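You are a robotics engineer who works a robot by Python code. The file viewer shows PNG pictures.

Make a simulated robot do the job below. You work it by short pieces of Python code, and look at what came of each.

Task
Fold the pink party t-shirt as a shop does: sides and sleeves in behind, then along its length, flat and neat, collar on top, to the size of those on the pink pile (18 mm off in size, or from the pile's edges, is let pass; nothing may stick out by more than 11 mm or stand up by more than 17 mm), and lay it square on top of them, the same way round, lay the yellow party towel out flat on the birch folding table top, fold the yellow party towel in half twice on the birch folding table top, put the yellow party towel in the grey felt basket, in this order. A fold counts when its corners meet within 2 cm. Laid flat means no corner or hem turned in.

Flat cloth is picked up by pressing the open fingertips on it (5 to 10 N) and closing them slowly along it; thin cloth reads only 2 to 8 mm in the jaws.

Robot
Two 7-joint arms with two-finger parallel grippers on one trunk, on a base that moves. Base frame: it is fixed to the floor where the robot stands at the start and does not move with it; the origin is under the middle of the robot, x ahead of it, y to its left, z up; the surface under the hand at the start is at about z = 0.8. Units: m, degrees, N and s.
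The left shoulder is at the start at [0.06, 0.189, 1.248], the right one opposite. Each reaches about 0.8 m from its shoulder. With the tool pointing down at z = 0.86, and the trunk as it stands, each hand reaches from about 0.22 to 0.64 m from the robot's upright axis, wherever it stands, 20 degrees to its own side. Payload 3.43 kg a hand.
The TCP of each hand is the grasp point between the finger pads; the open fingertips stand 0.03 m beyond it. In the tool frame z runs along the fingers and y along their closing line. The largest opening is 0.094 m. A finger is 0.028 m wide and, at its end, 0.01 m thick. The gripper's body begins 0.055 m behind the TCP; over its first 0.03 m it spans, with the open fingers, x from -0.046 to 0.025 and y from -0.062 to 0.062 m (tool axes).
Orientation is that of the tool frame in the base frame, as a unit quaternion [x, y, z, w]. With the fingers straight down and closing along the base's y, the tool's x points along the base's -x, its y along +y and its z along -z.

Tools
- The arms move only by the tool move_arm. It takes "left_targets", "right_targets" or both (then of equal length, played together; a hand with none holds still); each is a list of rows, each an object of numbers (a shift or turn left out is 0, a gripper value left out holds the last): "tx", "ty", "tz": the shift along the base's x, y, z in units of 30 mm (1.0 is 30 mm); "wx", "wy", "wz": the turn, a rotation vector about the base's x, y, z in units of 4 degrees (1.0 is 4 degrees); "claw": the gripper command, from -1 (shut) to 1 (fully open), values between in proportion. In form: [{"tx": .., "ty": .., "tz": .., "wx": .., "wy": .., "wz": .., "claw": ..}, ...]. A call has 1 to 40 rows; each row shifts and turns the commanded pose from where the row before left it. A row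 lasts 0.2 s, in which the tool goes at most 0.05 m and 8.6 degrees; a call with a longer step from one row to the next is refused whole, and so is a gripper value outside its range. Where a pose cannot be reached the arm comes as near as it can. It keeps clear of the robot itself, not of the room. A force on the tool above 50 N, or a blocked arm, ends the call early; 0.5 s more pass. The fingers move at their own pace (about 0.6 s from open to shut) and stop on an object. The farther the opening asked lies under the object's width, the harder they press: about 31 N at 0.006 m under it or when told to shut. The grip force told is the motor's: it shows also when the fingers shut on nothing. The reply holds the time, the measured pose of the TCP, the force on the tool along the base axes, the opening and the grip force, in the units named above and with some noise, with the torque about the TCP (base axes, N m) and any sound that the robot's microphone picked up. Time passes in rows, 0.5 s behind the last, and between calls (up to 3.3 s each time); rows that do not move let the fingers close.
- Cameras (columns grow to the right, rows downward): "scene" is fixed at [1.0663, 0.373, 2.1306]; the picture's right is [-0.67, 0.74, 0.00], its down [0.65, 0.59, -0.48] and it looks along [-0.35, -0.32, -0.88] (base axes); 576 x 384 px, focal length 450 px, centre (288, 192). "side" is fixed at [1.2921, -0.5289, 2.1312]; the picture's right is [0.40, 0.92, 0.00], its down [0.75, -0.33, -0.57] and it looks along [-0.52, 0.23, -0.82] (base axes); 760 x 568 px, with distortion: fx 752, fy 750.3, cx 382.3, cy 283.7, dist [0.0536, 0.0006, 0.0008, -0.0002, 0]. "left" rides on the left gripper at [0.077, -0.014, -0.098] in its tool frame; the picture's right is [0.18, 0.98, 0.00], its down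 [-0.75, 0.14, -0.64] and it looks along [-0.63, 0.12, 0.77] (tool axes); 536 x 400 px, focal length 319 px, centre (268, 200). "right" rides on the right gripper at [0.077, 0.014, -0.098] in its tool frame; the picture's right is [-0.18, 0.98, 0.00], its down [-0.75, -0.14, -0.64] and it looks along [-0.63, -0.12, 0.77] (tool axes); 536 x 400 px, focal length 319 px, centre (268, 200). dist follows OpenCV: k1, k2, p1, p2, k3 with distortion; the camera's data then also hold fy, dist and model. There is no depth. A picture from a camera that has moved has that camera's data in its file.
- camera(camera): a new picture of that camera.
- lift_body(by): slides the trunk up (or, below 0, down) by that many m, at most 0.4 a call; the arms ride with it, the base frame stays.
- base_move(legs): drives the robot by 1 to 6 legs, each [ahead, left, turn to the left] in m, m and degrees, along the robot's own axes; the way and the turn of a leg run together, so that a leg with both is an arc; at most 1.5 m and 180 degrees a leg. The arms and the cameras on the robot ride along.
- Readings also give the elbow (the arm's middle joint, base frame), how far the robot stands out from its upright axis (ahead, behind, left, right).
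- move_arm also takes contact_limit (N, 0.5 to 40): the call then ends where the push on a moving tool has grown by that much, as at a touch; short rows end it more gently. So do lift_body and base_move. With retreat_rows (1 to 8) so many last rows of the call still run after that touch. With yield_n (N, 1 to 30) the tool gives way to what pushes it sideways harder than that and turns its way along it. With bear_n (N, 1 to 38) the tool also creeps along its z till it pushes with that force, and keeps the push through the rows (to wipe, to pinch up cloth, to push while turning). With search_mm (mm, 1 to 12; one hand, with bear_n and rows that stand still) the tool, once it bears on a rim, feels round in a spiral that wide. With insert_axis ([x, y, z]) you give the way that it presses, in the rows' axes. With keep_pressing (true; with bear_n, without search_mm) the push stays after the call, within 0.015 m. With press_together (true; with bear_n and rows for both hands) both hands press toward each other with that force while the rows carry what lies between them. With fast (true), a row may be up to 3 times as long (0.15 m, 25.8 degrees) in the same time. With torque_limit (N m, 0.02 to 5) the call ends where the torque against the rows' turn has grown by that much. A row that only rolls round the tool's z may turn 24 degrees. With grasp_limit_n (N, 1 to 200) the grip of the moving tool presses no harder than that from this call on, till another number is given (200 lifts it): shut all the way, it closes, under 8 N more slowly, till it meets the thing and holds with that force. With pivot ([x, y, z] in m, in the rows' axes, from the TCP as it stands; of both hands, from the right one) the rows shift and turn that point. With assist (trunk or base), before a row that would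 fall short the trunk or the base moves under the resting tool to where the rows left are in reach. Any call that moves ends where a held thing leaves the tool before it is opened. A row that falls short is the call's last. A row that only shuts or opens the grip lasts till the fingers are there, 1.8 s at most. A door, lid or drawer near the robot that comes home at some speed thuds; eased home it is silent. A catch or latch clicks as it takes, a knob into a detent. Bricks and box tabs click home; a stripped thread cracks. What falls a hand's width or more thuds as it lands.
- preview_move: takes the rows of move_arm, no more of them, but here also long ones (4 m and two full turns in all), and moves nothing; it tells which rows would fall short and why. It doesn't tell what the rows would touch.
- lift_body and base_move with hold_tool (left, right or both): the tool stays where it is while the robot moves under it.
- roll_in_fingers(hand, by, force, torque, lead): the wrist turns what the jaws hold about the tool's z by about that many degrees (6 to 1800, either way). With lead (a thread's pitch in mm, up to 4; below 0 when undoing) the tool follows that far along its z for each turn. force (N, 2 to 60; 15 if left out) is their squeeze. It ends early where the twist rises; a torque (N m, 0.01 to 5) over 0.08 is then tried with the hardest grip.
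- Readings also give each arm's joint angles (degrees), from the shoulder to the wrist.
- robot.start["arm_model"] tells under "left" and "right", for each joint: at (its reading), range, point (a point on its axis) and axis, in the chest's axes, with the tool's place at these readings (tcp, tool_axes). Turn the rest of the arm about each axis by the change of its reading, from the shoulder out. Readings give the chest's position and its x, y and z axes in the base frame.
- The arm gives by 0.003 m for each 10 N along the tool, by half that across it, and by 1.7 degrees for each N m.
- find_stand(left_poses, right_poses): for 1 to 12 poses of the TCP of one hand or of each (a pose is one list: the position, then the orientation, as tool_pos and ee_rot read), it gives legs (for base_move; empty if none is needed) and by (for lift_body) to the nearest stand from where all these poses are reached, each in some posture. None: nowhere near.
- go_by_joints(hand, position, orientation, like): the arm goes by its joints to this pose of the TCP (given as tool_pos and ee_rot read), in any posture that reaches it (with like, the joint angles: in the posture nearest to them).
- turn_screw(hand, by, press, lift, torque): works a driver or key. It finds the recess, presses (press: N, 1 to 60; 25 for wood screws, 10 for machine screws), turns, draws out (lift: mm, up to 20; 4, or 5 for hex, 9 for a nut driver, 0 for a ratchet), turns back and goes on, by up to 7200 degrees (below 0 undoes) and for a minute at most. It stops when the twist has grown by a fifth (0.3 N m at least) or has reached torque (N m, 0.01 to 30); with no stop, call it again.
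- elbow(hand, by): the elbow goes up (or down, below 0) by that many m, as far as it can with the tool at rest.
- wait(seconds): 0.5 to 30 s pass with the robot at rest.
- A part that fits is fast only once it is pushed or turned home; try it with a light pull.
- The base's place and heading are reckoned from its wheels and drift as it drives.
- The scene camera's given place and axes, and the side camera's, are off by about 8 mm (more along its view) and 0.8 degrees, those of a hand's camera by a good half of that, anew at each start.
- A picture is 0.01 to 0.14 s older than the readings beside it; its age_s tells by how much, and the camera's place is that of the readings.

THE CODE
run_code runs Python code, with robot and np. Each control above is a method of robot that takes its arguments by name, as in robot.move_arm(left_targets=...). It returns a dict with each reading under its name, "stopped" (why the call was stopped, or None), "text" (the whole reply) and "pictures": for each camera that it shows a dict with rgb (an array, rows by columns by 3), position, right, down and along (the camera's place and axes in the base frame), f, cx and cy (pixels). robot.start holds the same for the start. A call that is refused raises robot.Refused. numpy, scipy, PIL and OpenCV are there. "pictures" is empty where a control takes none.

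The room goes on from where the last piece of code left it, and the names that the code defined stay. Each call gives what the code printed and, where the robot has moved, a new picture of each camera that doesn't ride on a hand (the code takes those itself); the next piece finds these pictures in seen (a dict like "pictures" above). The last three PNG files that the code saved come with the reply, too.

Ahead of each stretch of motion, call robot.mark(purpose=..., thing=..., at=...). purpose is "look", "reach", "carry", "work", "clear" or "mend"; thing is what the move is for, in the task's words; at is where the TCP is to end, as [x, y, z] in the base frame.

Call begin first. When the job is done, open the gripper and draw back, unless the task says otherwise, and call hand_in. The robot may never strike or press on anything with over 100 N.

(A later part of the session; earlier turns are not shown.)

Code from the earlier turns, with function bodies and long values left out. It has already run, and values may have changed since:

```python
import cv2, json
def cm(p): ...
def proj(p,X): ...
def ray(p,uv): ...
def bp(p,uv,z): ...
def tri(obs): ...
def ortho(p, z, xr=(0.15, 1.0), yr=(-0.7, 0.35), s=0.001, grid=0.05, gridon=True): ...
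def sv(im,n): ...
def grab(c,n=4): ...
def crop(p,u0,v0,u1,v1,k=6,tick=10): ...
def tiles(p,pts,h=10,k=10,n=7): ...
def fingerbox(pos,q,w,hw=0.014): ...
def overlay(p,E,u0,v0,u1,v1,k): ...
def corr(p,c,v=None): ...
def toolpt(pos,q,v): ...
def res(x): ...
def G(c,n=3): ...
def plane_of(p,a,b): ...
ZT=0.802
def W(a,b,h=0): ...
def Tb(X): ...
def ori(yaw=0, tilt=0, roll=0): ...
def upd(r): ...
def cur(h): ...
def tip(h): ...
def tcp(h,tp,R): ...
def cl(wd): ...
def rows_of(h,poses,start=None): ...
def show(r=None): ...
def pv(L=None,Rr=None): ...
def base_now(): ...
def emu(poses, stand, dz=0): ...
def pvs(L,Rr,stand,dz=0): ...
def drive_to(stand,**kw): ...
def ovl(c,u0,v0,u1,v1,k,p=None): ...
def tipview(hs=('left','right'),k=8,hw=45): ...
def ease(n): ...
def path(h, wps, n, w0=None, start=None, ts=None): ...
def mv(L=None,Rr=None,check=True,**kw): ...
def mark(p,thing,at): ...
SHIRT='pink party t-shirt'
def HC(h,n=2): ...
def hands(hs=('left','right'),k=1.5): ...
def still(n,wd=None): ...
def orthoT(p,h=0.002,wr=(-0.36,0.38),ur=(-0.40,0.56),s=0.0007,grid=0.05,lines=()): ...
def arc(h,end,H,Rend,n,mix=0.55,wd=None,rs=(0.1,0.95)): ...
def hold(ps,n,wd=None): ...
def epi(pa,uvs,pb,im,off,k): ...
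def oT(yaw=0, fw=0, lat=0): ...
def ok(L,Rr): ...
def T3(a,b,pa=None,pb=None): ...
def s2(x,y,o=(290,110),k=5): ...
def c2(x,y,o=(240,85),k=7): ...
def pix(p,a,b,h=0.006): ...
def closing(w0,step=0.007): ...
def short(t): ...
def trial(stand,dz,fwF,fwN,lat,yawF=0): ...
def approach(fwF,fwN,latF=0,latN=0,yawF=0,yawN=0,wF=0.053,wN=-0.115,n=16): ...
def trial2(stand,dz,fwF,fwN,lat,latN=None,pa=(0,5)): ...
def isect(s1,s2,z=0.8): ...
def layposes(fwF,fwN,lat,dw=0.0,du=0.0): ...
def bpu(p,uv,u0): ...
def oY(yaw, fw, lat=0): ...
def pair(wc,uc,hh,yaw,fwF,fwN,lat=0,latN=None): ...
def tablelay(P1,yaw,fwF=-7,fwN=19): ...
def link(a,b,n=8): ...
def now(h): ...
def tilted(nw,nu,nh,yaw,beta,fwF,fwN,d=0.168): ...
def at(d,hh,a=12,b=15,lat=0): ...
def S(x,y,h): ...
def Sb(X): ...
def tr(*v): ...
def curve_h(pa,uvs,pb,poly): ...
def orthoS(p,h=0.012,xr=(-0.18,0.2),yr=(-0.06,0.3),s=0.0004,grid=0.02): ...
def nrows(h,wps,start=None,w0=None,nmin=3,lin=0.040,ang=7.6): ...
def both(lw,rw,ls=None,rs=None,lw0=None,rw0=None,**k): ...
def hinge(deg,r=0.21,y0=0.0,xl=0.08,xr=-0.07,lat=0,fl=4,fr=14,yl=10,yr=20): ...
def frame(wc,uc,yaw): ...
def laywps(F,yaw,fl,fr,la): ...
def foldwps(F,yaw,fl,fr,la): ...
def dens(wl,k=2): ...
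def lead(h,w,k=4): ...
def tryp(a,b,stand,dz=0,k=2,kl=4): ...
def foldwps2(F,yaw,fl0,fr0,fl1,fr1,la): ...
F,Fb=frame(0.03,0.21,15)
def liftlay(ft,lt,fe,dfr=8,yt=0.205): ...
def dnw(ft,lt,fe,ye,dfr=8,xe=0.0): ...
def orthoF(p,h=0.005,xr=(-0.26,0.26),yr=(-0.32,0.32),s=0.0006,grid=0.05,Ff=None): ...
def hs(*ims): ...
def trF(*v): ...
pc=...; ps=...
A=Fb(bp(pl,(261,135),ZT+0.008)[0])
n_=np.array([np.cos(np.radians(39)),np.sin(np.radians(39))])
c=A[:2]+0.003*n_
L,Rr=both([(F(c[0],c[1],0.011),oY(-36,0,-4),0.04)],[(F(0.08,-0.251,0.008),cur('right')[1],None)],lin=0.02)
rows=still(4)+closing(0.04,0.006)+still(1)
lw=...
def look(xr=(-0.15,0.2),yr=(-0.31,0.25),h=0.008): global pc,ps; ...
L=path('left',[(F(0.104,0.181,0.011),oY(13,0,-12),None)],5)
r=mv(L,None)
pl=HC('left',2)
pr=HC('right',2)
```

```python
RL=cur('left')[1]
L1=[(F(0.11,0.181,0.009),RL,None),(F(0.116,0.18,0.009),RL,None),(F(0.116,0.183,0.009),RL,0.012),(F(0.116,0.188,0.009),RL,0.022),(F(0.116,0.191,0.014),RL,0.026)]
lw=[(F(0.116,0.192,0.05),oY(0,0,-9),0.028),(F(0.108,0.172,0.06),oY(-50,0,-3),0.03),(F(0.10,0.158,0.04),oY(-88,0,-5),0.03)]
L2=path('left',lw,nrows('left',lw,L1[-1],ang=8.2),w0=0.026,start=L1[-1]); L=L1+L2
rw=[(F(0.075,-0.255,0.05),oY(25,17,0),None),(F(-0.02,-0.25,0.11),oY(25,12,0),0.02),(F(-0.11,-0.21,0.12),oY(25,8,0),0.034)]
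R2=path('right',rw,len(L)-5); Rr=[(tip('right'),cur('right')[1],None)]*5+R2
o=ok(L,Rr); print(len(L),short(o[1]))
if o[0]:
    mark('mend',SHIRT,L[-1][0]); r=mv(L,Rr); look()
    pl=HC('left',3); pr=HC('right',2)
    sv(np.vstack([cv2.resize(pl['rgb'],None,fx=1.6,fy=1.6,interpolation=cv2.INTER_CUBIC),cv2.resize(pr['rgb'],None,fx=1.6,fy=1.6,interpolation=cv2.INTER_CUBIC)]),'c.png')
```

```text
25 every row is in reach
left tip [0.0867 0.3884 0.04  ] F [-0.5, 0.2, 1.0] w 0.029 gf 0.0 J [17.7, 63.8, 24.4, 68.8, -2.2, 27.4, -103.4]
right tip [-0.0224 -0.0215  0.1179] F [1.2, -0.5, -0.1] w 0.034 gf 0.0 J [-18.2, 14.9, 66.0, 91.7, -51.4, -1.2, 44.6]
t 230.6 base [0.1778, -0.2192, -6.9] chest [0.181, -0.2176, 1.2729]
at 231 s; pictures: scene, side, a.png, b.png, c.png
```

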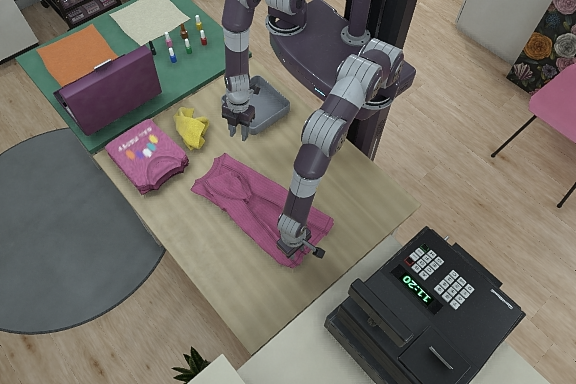

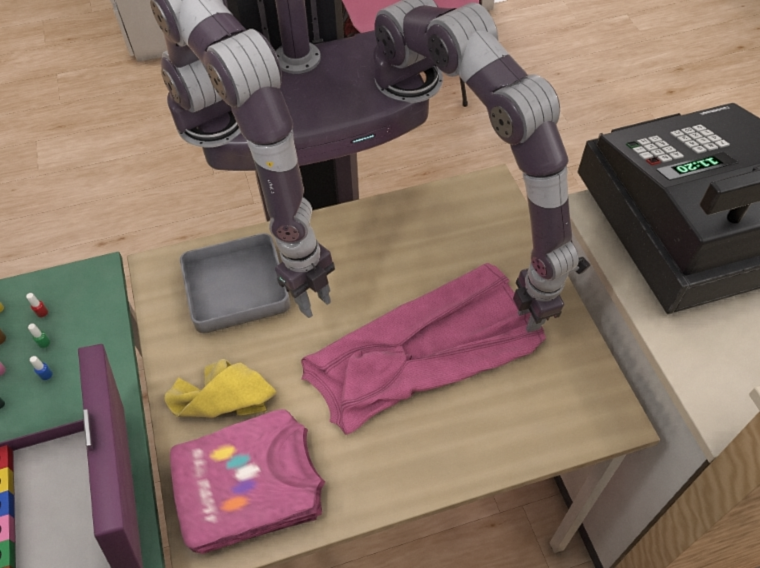

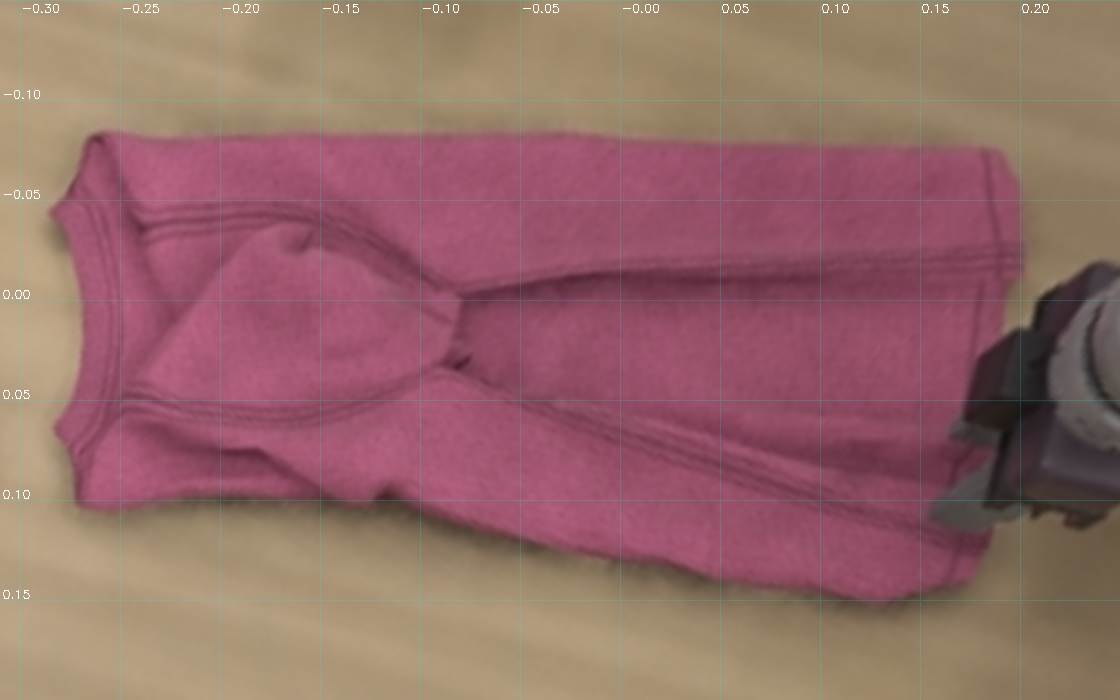

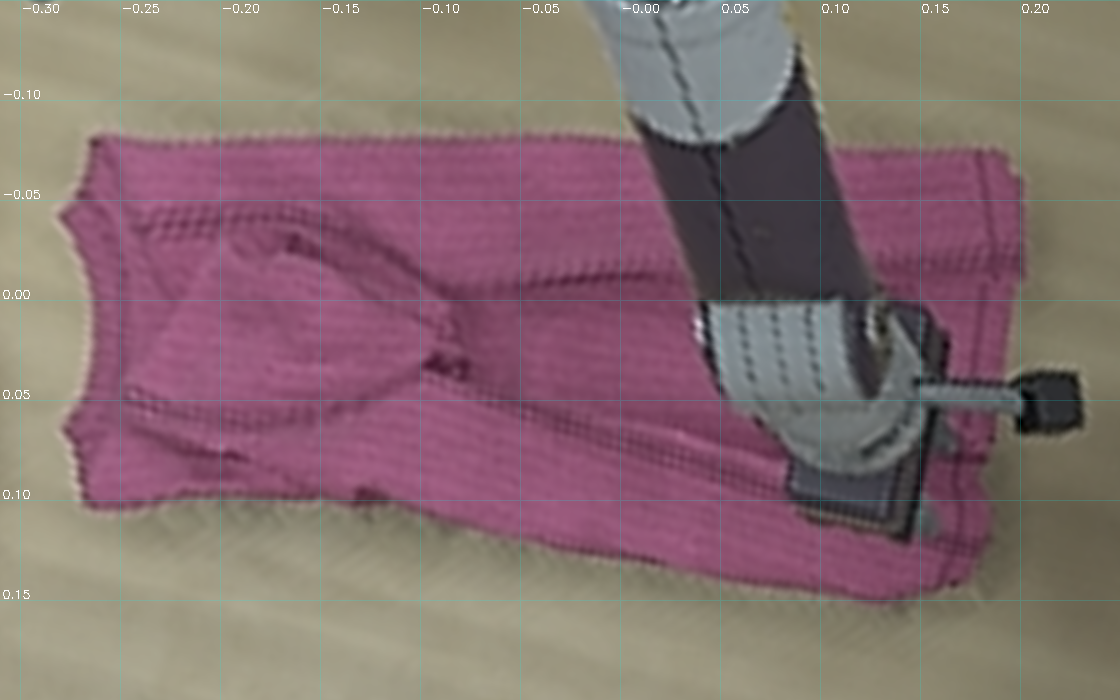

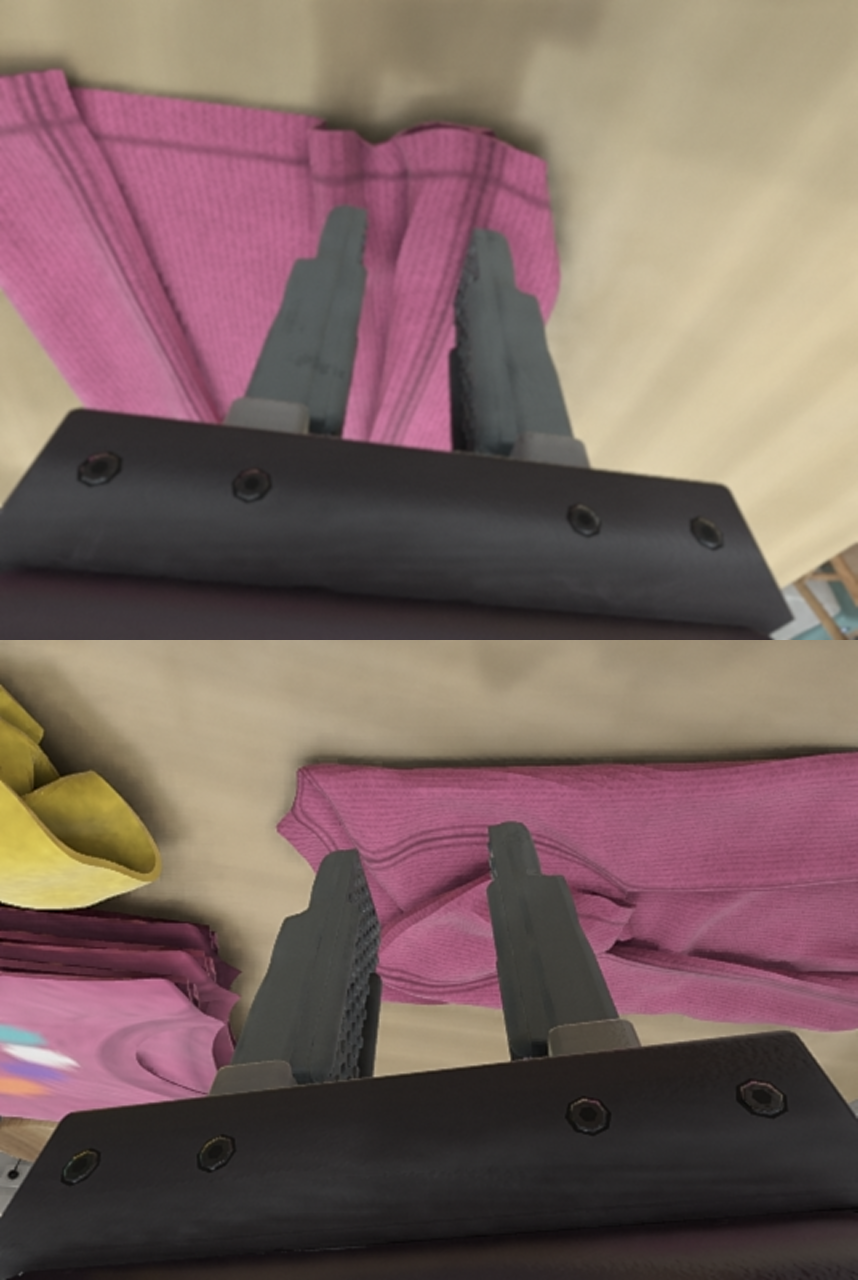

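```python
pl=HC('left',8); a=pl['rgb'].astype(np.float32); s=np.clip(a+1.0*(a-cv2.GaussianBlur(a,(0,0),1.6)),0,255).astype(np.uint8); q=dict(pl); q['rgb']=s
sv(crop(q,150,55,370,215,5),'a.png')
sv(crop(pr,150,50,460,260,4),'b.png')
ps=G('side',8); sv(crop(ps,290,300,460,445,6),'c.png')
for uv in [(194,73),(194,81),(215,81),(233,90),(254,84),(305,87),(341,99)]: print(uv,np.round(Fb(bp(pl,uv,ZT+0.007)[0]),3))
```

```text
(194, 73) [0.069 0.19  0.007]
(194, 81) [0.068 0.186 0.007]
(215, 81) [0.079 0.186 0.007]
(233, 90) [0.088 0.181 0.007]
(254, 84) [0.099 0.184 0.007]
(305, 87) [0.125 0.182 0.007]
(341, 99) [0.144 0.176 0.007]
at 231 s; pictures: a.png, b.png, c.png
```

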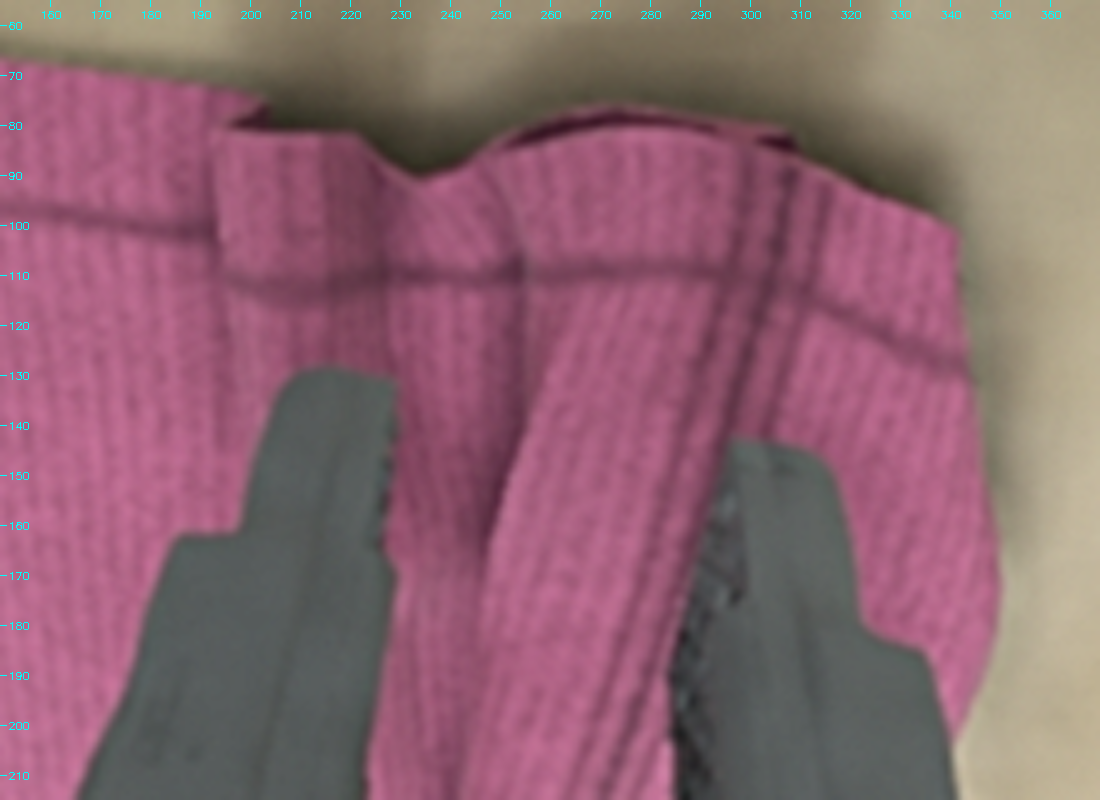

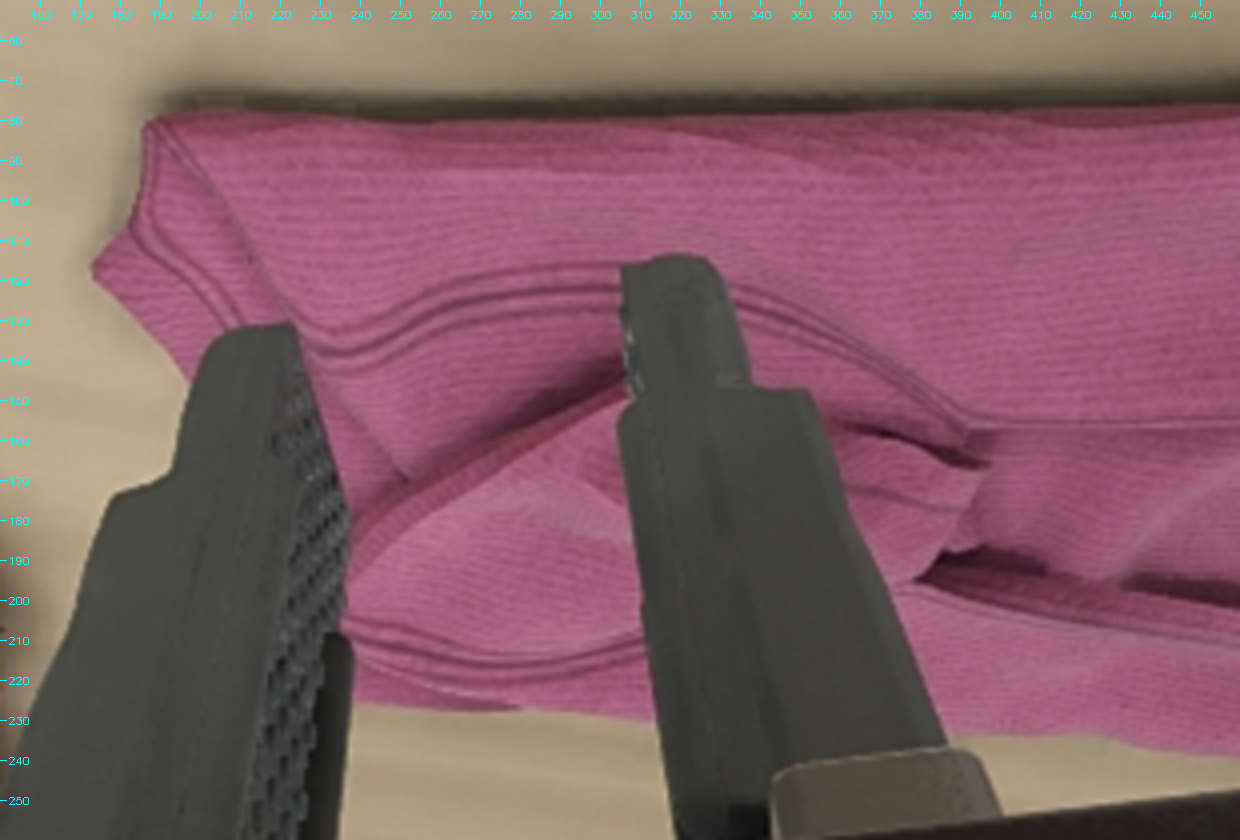

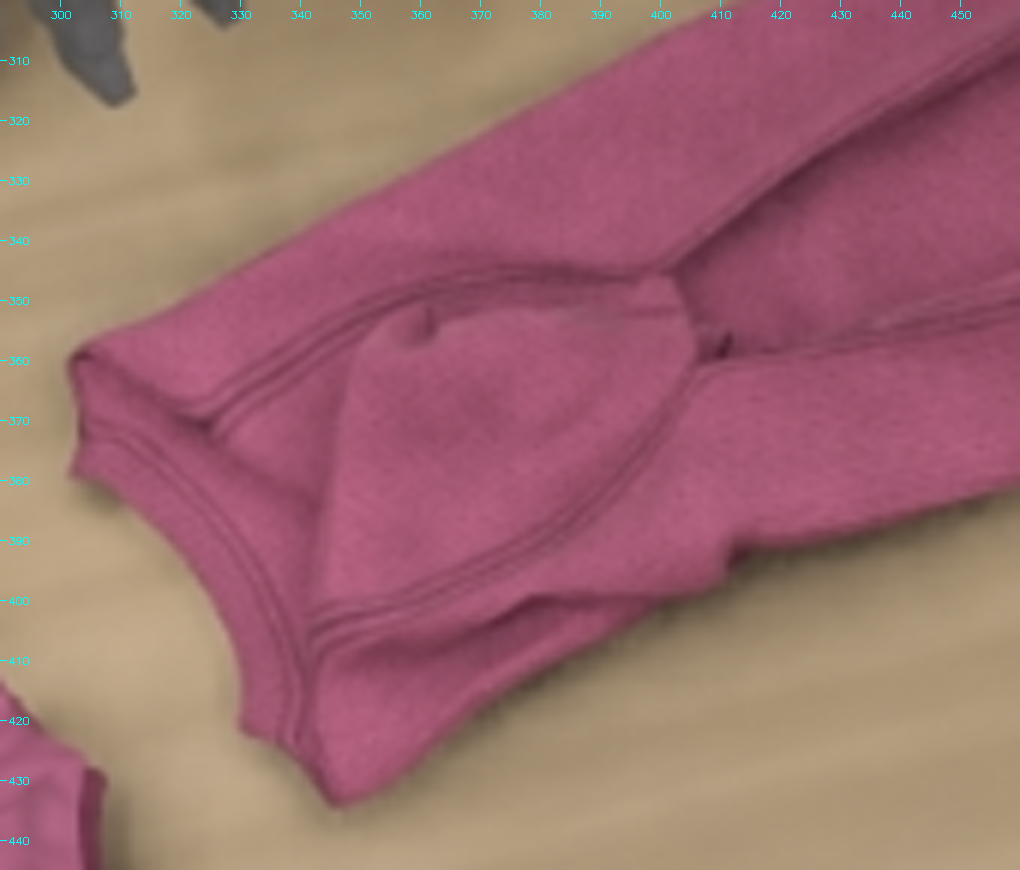

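```python
pc=G('scene',8)
def sc(x,y,h=0.008): return proj(pc,F(x,y,h))[0]
def sd(x,y,h=0.008): return proj(ps,F(x,y,h))[0]
print('near armhole top',trF((ps,(324,370)),(pr,(233,138))))
print('far underarm',trF((ps,(402,347)),(pr,(397,166))))
print('far armpit',trF((ps,(406,361)),(pr,(379,195))))
print('near armpit',trF((ps,(399,344.5)),(pr,(392,157))))
print('near sh corner',trF((ps,(302,359.5)),(pr,(187,81))),'collar tip',trF((ps,(301.7,378.5)),(pr,(173,117))))
print('far armhole top',trF((ps,sd(0.047,-0.247)),(pc,sc(0.046,-0.247))),'tip notch',trF((ps,sd(-0.028,-0.157)),(pc,sc(-0.028,-0.163))))
def seam(pa,uvs,pb,poly,hr=(0,0.06)):
    poly=np.array(poly,float)
    for uv in uvs:
        hs_=np.arange(*hr,0.0005); X=np.array([bp(pa,uv,ZT+h)[0] for h in hs_]); q=proj(pb,X); e=abs(np.interp(q[:,0],poly[:,0],poly[:,1])-q[:,1]); i=e.argmin(); print('  ',np.round(Fb(X[i]),3),e[i].round(1))
print('far armhole'); seam(ps,[(350,402.5),(360,399),(370,394.5),(378,390)],pr,[(236,207),(250,212),(265,216),(280,217),(295,215),(310,211)])
print('near armhole'); seam(ps,[(335,361.5),(345,355),(355,350),(370,346),(385,345.5)],pr,[(233,138),(245,133),(260,125),(280,122),(305,121),(335,124),(355,134),(375,146),(392,157)])
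print('far sleeve top edge'); seam(ps,[(343.5,392),(345,380),(347,368),(350,360)],pr,[(236,190),(245,178),(260,169),(280,159),(306,147)])
```

```text
near armhole top [-0.037 -0.238  0.01 ]
far underarm [ 0.003 -0.083  0.01 ]
far armpit [ 0.036 -0.095  0.016]
near armpit [-0.006 -0.087  0.007]
near sh corner [-0.085 -0.265  0.005] collar tip [-0.05  -0.285 -0.001]
far armhole top [ 0.046 -0.247  0.008] tip notch [-0.024 -0.159  0.016]
far armhole
   [ 0.053 -0.233  0.015] 0.2
   [ 0.059 -0.214  0.019] 0.2
   [ 0.061 -0.193  0.019] 0.0
   [ 0.06  -0.174  0.017] 0.1
near armhole
   [-0.045 -0.21   0.004] 0.0
   [-0.047 -0.186  0.004] 0.1
   [-0.046 -0.163  0.004] 0.2
   [-0.035 -0.134  0.008] 0.3
   [-0.019 -0.108  0.01 ] 0.2
far sleeve top edge
   [ 0.021 -0.229  0.   ] 0.4
   [ 0.003 -0.215  0.007] 0.0
   [-0.014 -0.2    0.015] 0.1
   [-0.025 -0.186  0.018] 0.2
at 231 s; pictures: none, as the robot has not moved
```

```python
for uv in [(255,112),(253,140),(248,165),(244,200)]: print(uv,np.round(Fb(bp(pl,uv,ZT+0.009)[0]),3))
Rg=oY(-88,0,-6)
jx=Rg.apply([0,1,0]); jx=jx*np.sign(jx@(F(1,0,0)-F(0,0,0))); print(jx)
c0=F(0.087,0.162,0.013)
L=path('left',[(F(0.089,0.161,0.028),Rg,0.058),(c0,Rg,0.06)],5)
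mark('mend',SHIRT,c0); r=mv(L,None)
ox=jx.copy(); ox[2]=0; ox/=np.linalg.norm(ox); st=ox*0.0048/0.03
rows=still(3)+[dict(tx=float(st[0]),ty=float(st[1]))]*5
r=upd(robot.move_arm(left_targets=rows,bear_n=4)); show(r); print(Fb(tip('left')))
pl=HC('left',4); sv(crop(pl,110,30,400,215,4),'c.png'); look()
```

```text
(255, 112) [0.099 0.17  0.009]
(253, 140) [0.097 0.153 0.009]
(248, 165) [0.093 0.136 0.009]
(244, 200) [0.088 0.109 0.009]
[ 0.99140881 -0.07862802 -0.10452846]
left tip [0.072  0.3891 0.0133] F [-0.7, 0.2, 1.3] w 0.061 gf 0.1 J [17.9, 67.9, 24.8, 66.6, -4.1, 26.8, -101.8]
right tip [-0.0225 -0.0216  0.1179] F [1.0, -0.5, -0.1] w 0.034 gf 0.0 J [-18.2, 14.9, 66.0, 91.8, -51.4, -1.2, 44.6]
t 232.1 base [0.1778, -0.2192, -6.9] chest [0.1807, -0.2176, 1.2729]
left tip [0.0954 0.3893 0.0107] F [-2.1, 0.6, 5.2] w 0.0603 gf 0.1 J [17.1, 72.3, 21.4, 61.0, -3.1, 31.3, -102.1]
right tip [-0.0227 -0.0217  0.1179] F [0.9, -0.3, 0.1] w 0.034 gf 0.0 J [-18.2, 15.1, 65.9, 91.8, -51.5, -1.2, 44.6]
t 234.4 base [0.1778, -0.2192, -6.9] chest [0.1802, -0.2178, 1.273]
[0.10958966 0.15627186 0.01067817]
at 234 s; pictures: scene, side, c.png, a.png, b.png
```

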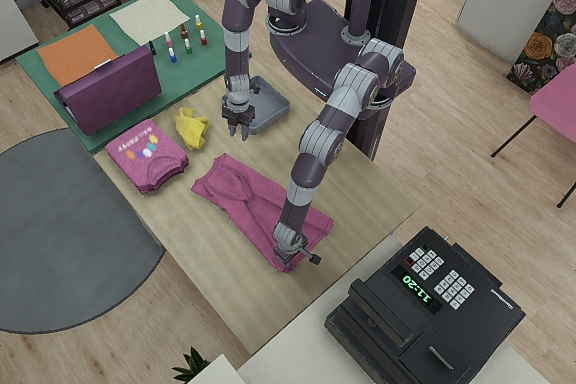

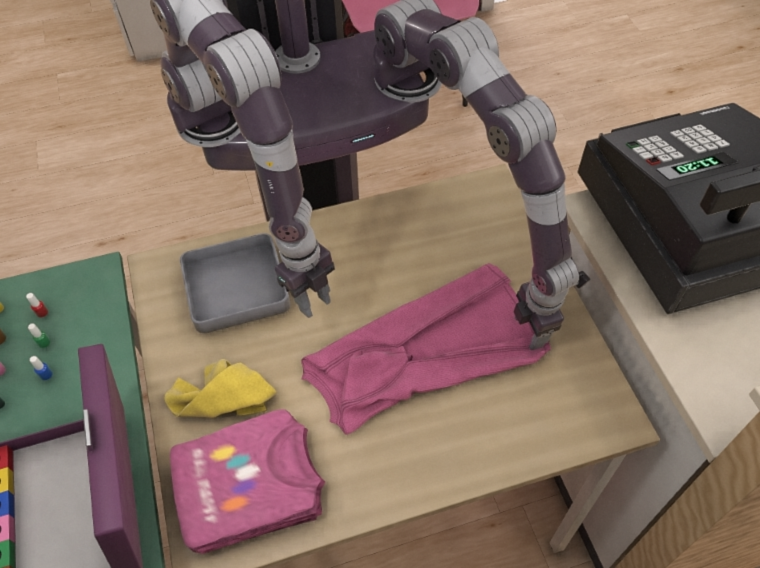

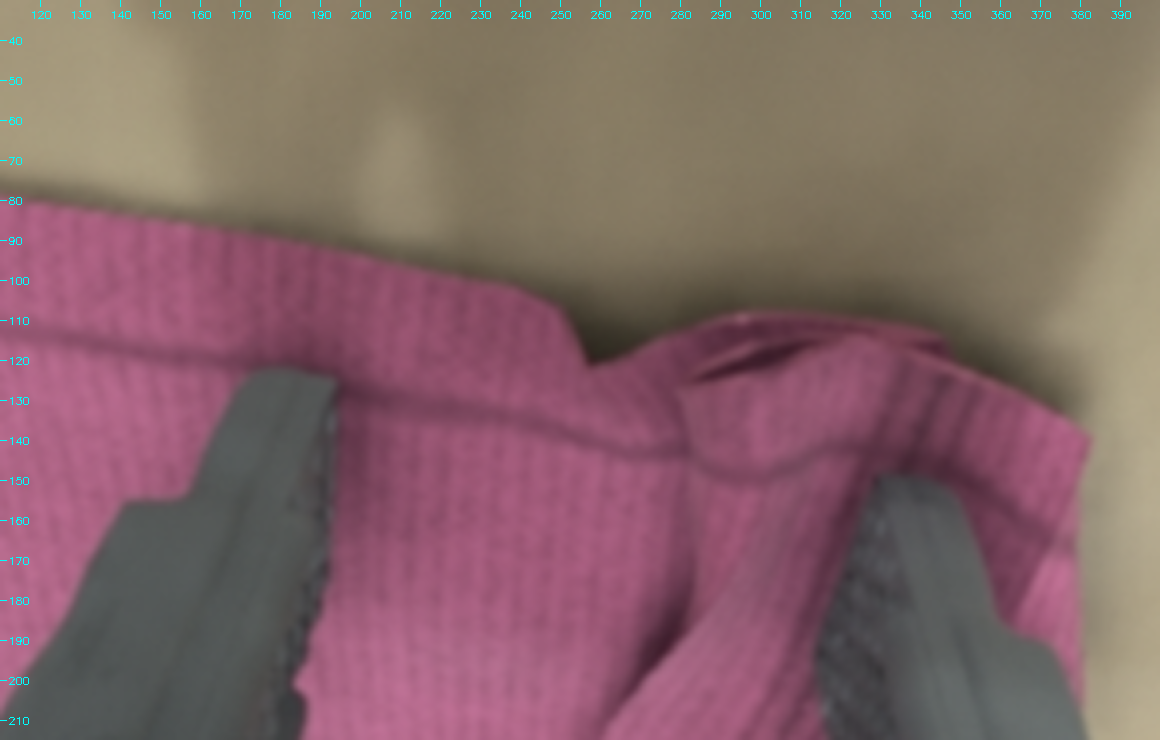

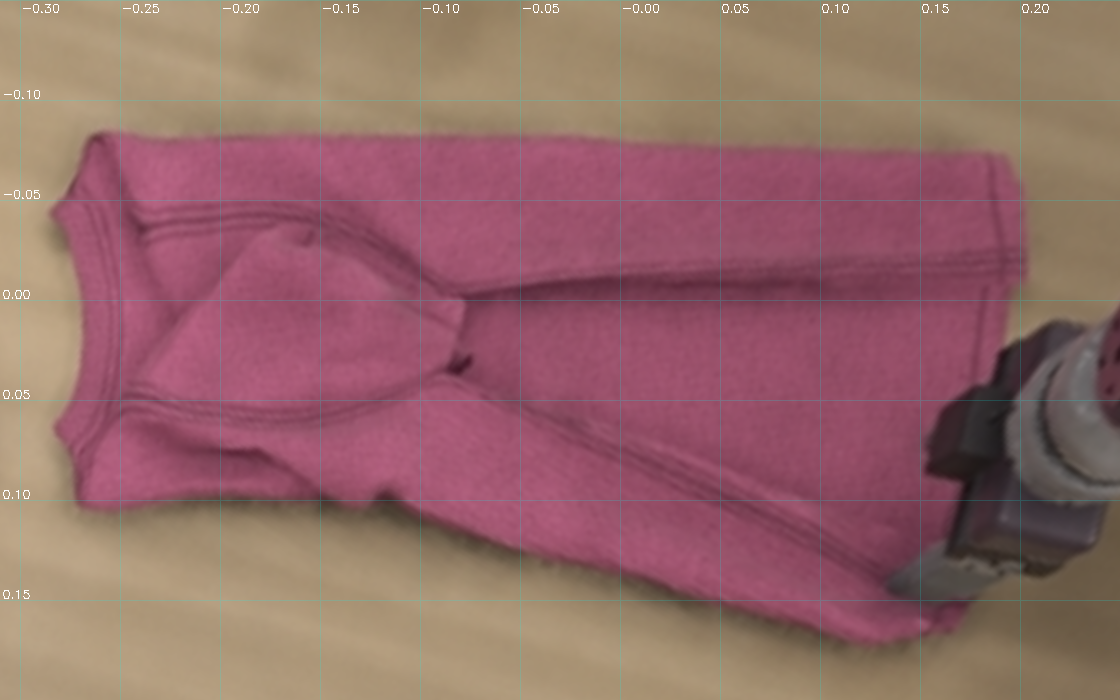

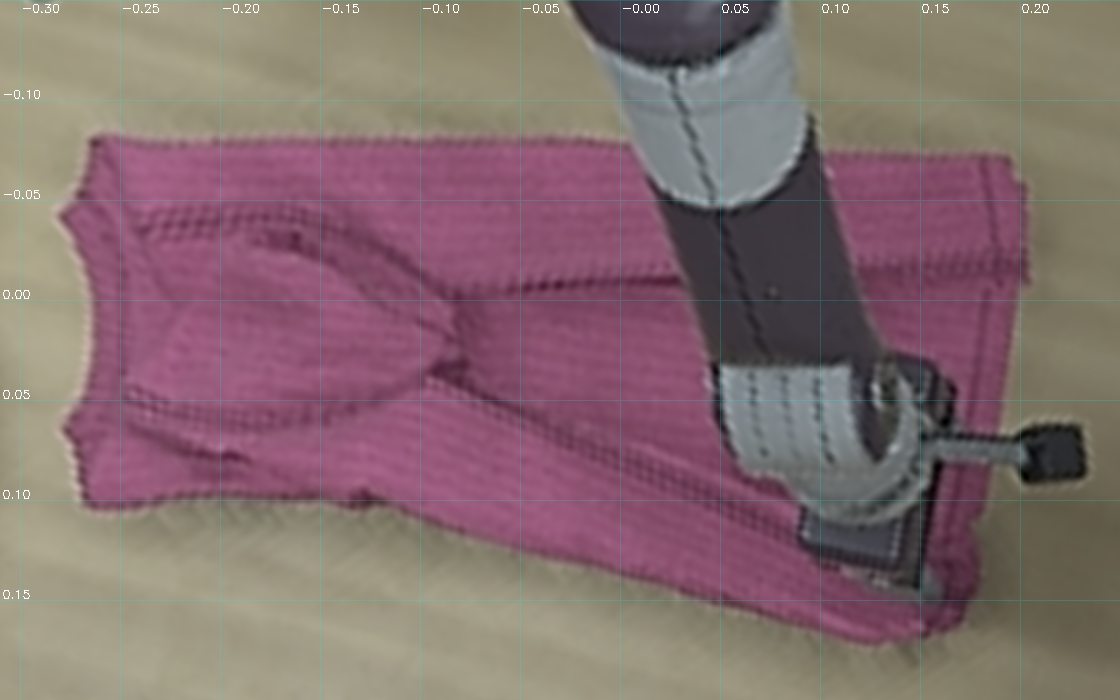

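```python
ws=[0.060,0.053,0.046,0.039,0.032,0.025,0.018,0.012,0.0,0.0]
sh=[0.0035,0.0035,0.0035,0.0035,0.0035,0.0035,0.003,0.0045,0,0]
rows=[dict(tx=float(jx[0]*s/0.03),ty=float(jx[1]*s/0.03),tz=float(jx[2]*s/0.03),claw=cl(w_)) for w_,s in zip(ws,sh)]
mark('mend',SHIRT,tip('left')+jx*0.0285)
r=upd(robot.move_arm(left_targets=rows)); show(r); print(Fb(tip('left')))
pl=HC('left',4); sv(crop(pl,110,30,400,215,4),'c.png')
```

```text
left tip [0.1249 0.39   0.008 ] F [-1.2, -0.4, 5.5] w 0.0031 gf 3.1 J [16.2, 78.2, 16.8, 53.6, -2.6, 37.0, -102.1]
right tip [-0.0226 -0.0218  0.118 ] F [0.6, -0.3, 0.2] w 0.034 gf 0.1 J [-18.2, 15.0, 65.9, 91.8, -51.5, -1.2, 44.6]
t 241.7 base [0.1778, -0.2192, -6.9] chest [0.1804, -0.218, 1.273]
[0.13829137 0.14931389 0.00795605]
at 242 s; pictures: scene, side, c.png
```

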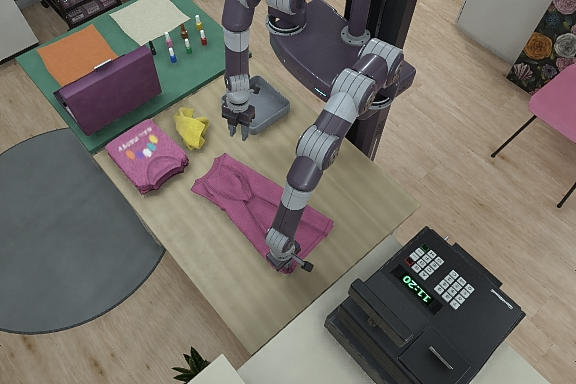

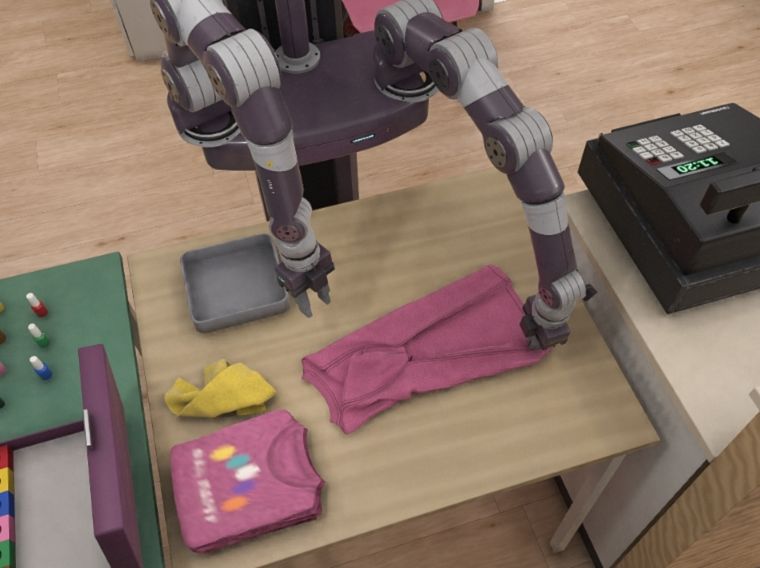

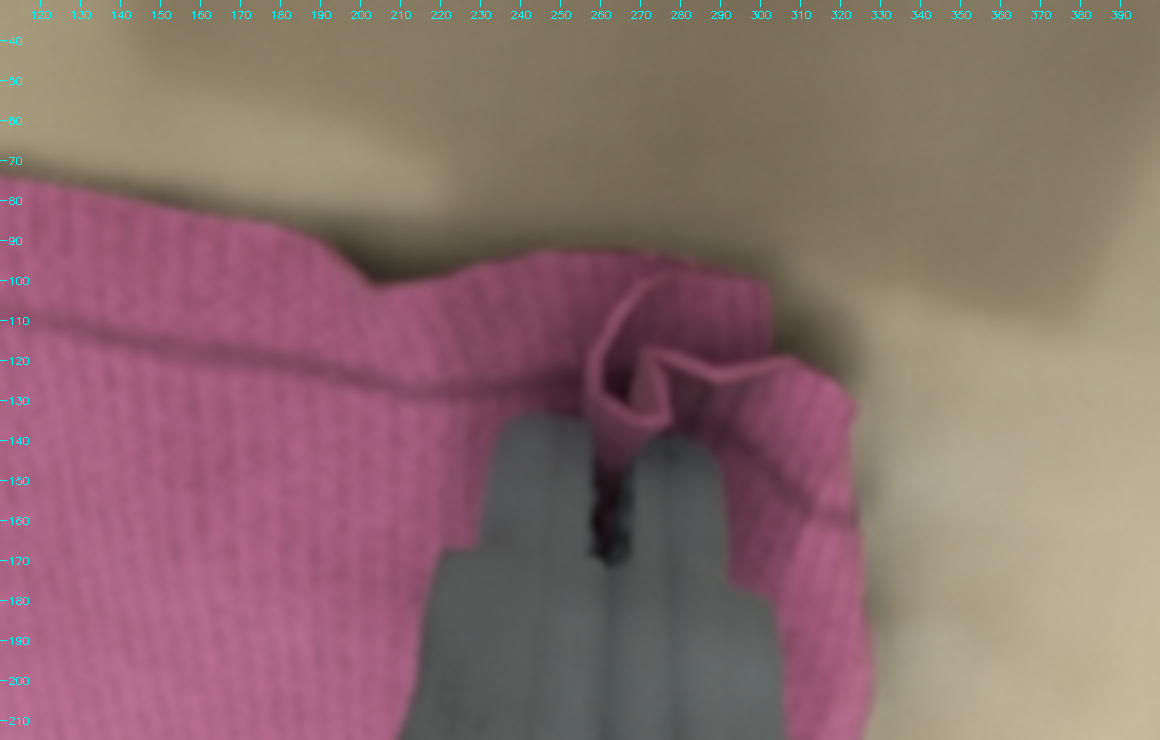

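```python
lw=[(F(0.128,0.153,0.03),oY(-86,0,-2),0.0),(F(0.095,0.164,0.036),oY(-81,0,5),0.0),(F(0.06,0.171,0.014),oY(-77,0,12),0.0)]
L=path('left',lw,9,w0=0.0)
mark('work',SHIRT,L[-1][0]); r=mv(L,None); look()
pl=HC('left',3); sv(cv2.resize(pl['rgb'],None,fx=2,fy=2,interpolation=cv2.INTER_CUBIC),'c.png')
```

```text
left tip [0.0422 0.3913 0.0126] F [-0.7, 0.1, 1.4] w 0.0022 gf 30.8 J [21.6, 39.8, 74.1, 51.6, 26.7, 3.3, -124.9]
right tip [-0.0228 -0.0217  0.118 ] F [0.7, -0.3, 0.1] w 0.034 gf 0.1 J [-18.2, 15.2, 65.7, 91.9, -51.5, -1.2, 44.6]
t 243.9 base [0.1778, -0.2192, -6.9] chest [0.18, -0.2177, 1.273]
at 244 s; pictures: scene, side, a.png, b.png, c.png
```

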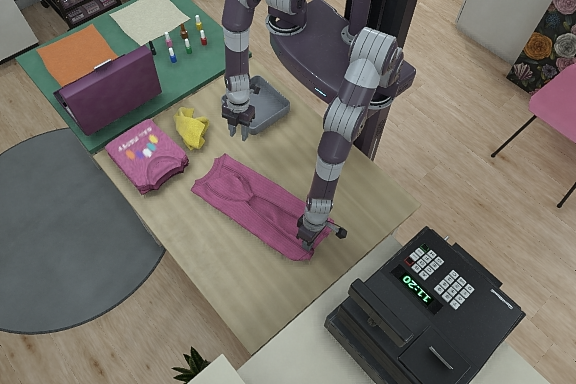

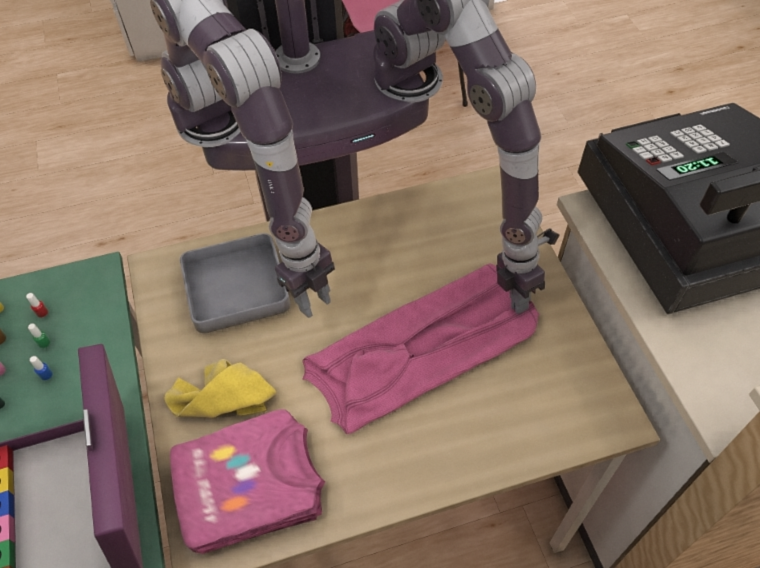

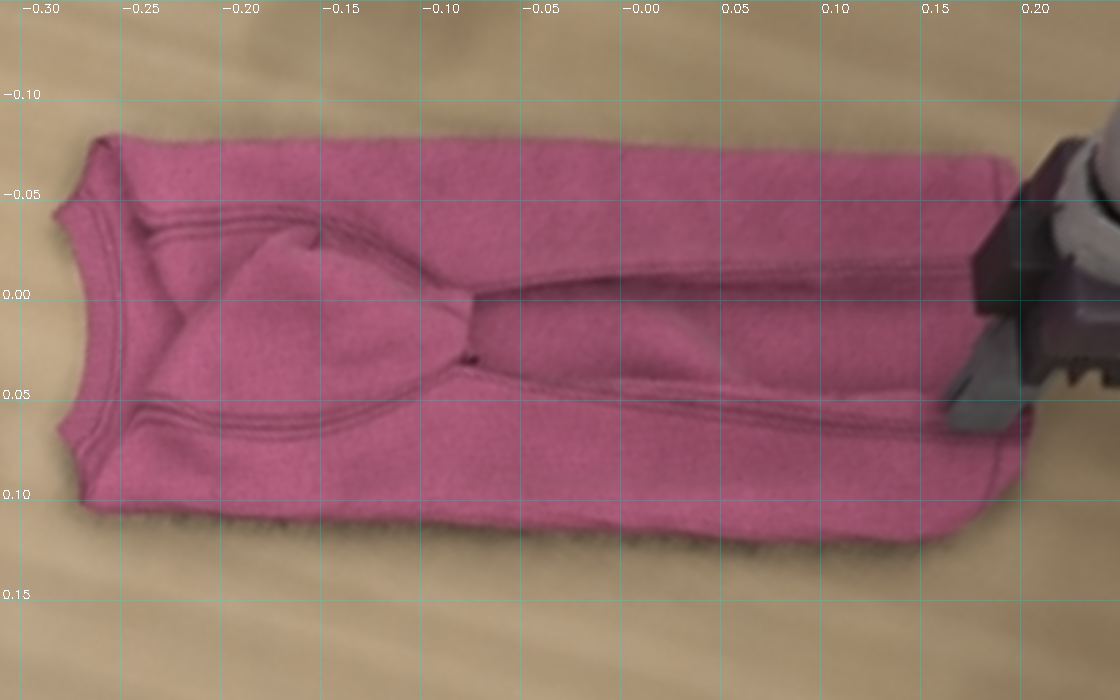

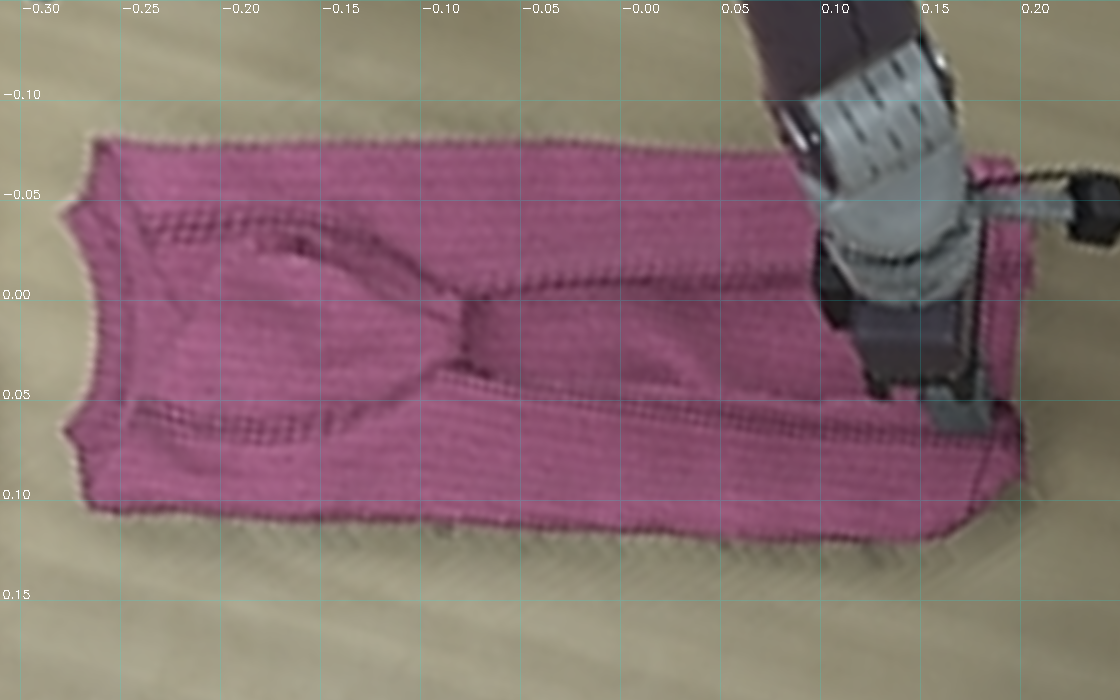

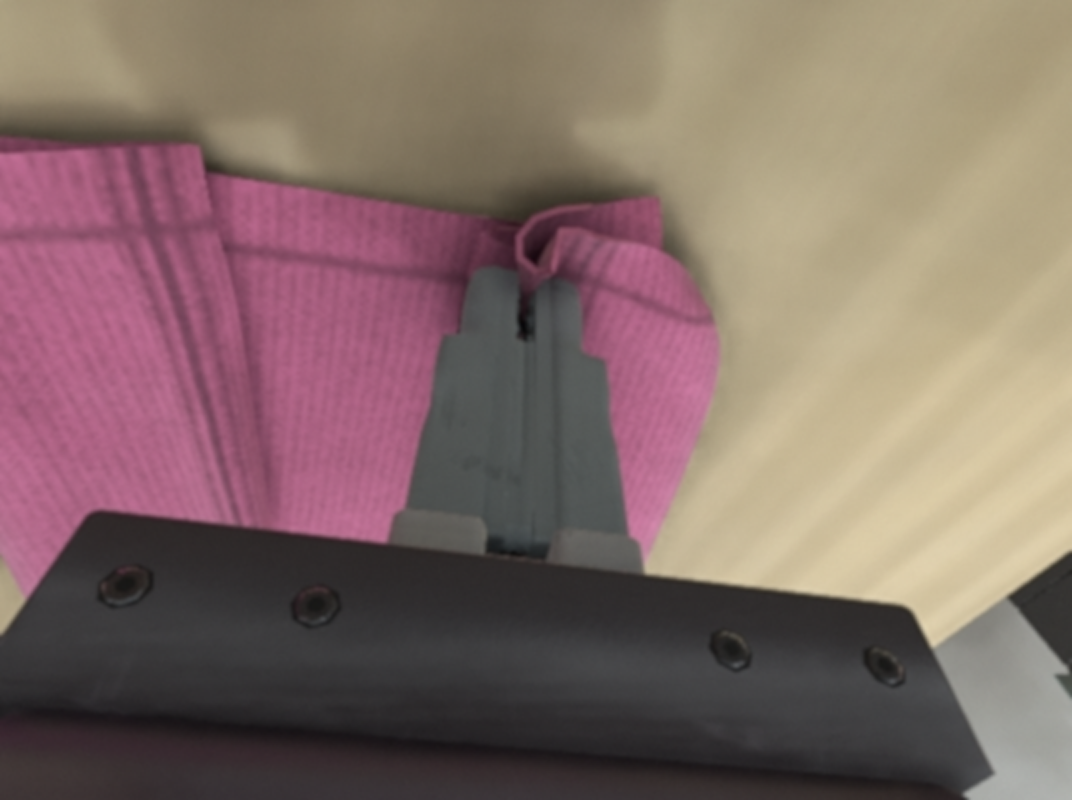

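```python
l0=Fb(tip('left')); RL=cur('left')[1]
L1=[(F(l0[0]-0.002,l0[1],0.012),RL,0.012),(F(l0[0]-0.007,l0[1],0.012),RL,0.022),(F(l0[0]-0.01,l0[1],0.018),RL,0.026)]
def hemplan(fl,fr,lr,fl1=6,fr1=13,yl=13,yr=15):
    lw=[(F(l0[0]-0.01,l0[1]+0.003,0.055),oY(-68,0,10),0.03),(F(0.08,0.19,0.06),oY(-25,fl,2),0.038),(F(0.098,0.19,0.04),oY(yl,fl,-4),0.042)]
    rw=[(F(-0.11,0.0,0.12),oY(22,fr+2,0),0.038),(F(-0.055,0.195,0.04),oY(yr,fr,lr),0.042)]
    L2,R2=both(lw,rw,L1[-1],None,0.026,None,ang=8.2)
    R2=path('right',rw,len(L2)+3)
    P=[(0.195,0.006,0),(0.16,0.08,0.05),(0.07,0.165,0.25),(-0.03,0.195,0.5),(-0.13,0.15,0.75),(-0.21,0.075,0.9),(-0.25,0.018,1)]
    a=[(F(0.098-0.012*s,y,h+0.003),oY(yl,fl+(fl1-fl)*s,-4*(1-s)),None) for y,h,s in P]; b=[(F(-0.055-0.01*s,y,h-0.002),oY(yr,fr+(fr1-fr)*s,lr*(1-s)),None) for y,h,s in P]
    return L1+L2,R2,dens(a),dens(b)
for args in [(0,8,-4),(0,12,-4),(0,12,0),(0,5,-4)]:
    L,Rr,a,b=hemplan(*args); print(args,len(L),short(pv(L+a,Rr+b)['text'])[:400])
```

```text
(0, 8, -4) 20 left hand would fall short: row 12, 13, 14, 15, 16, 17, 18, 19, 20, 21, 22, 23, 24, 25, 26, 27, 28, 29, 30, 31, 32, 33 (row 12: the arm can't take that pose from this posture; short by 0.009 m and 8.0 degrees; another posture of the arm reaches the last pose) | right hand would fall short: row 20, 21, 23 (row 20: the arm would meet the robot's body; short by 0.007 m and 0.0 degrees; another postur
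(0, 12, -4) 20 left hand would fall short: row 12, 13, 14, 15, 16, 17, 18, 19, 20, 21, 22, 23, 24, 25, 26, 27, 28, 29, 30, 31, 32, 33 (row 12: the arm can't take that pose from this posture; short by 0.009 m and 8.0 degrees; another posture of the arm reaches the last pose) | right hand would fall short: row 20, 21, 23 (row 20: the arm would meet the robot's body; short by 0.006 m and 0.0 degrees; another postur
(0, 12, 0) 20 left hand would fall short: row 12, 13, 14, 15, 16, 17, 18, 19, 20, 21, 22, 23, 24, 25, 26, 27, 28, 29, 30, 31, 32, 33 (row 12: the arm can't take that pose from this posture; short by 0.009 m and 8.0 degrees; another posture of the arm reaches the last pose) | right hand would fall short: row 21 (row 21: the arm would meet the robot's body; short by 0.036 m and 0.0 degrees; another posture of the
(0, 5, -4) 20 left hand would fall short: row 12, 13, 14, 15, 16, 17, 18, 19, 20, 21, 22, 23, 24, 25, 26, 27, 28, 29, 30, 31, 32, 33 (row 12: the arm can't take that pose from this posture; short by 0.009 m and 8.0 degrees; another posture of the arm reaches the last pose) | right hand would fall short: row 20, 21, 23 (row 20: the arm would meet the robot's body; short by 0.01 m and 0.0 degrees; another posture
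at 244 s; pictures: scene, side
```

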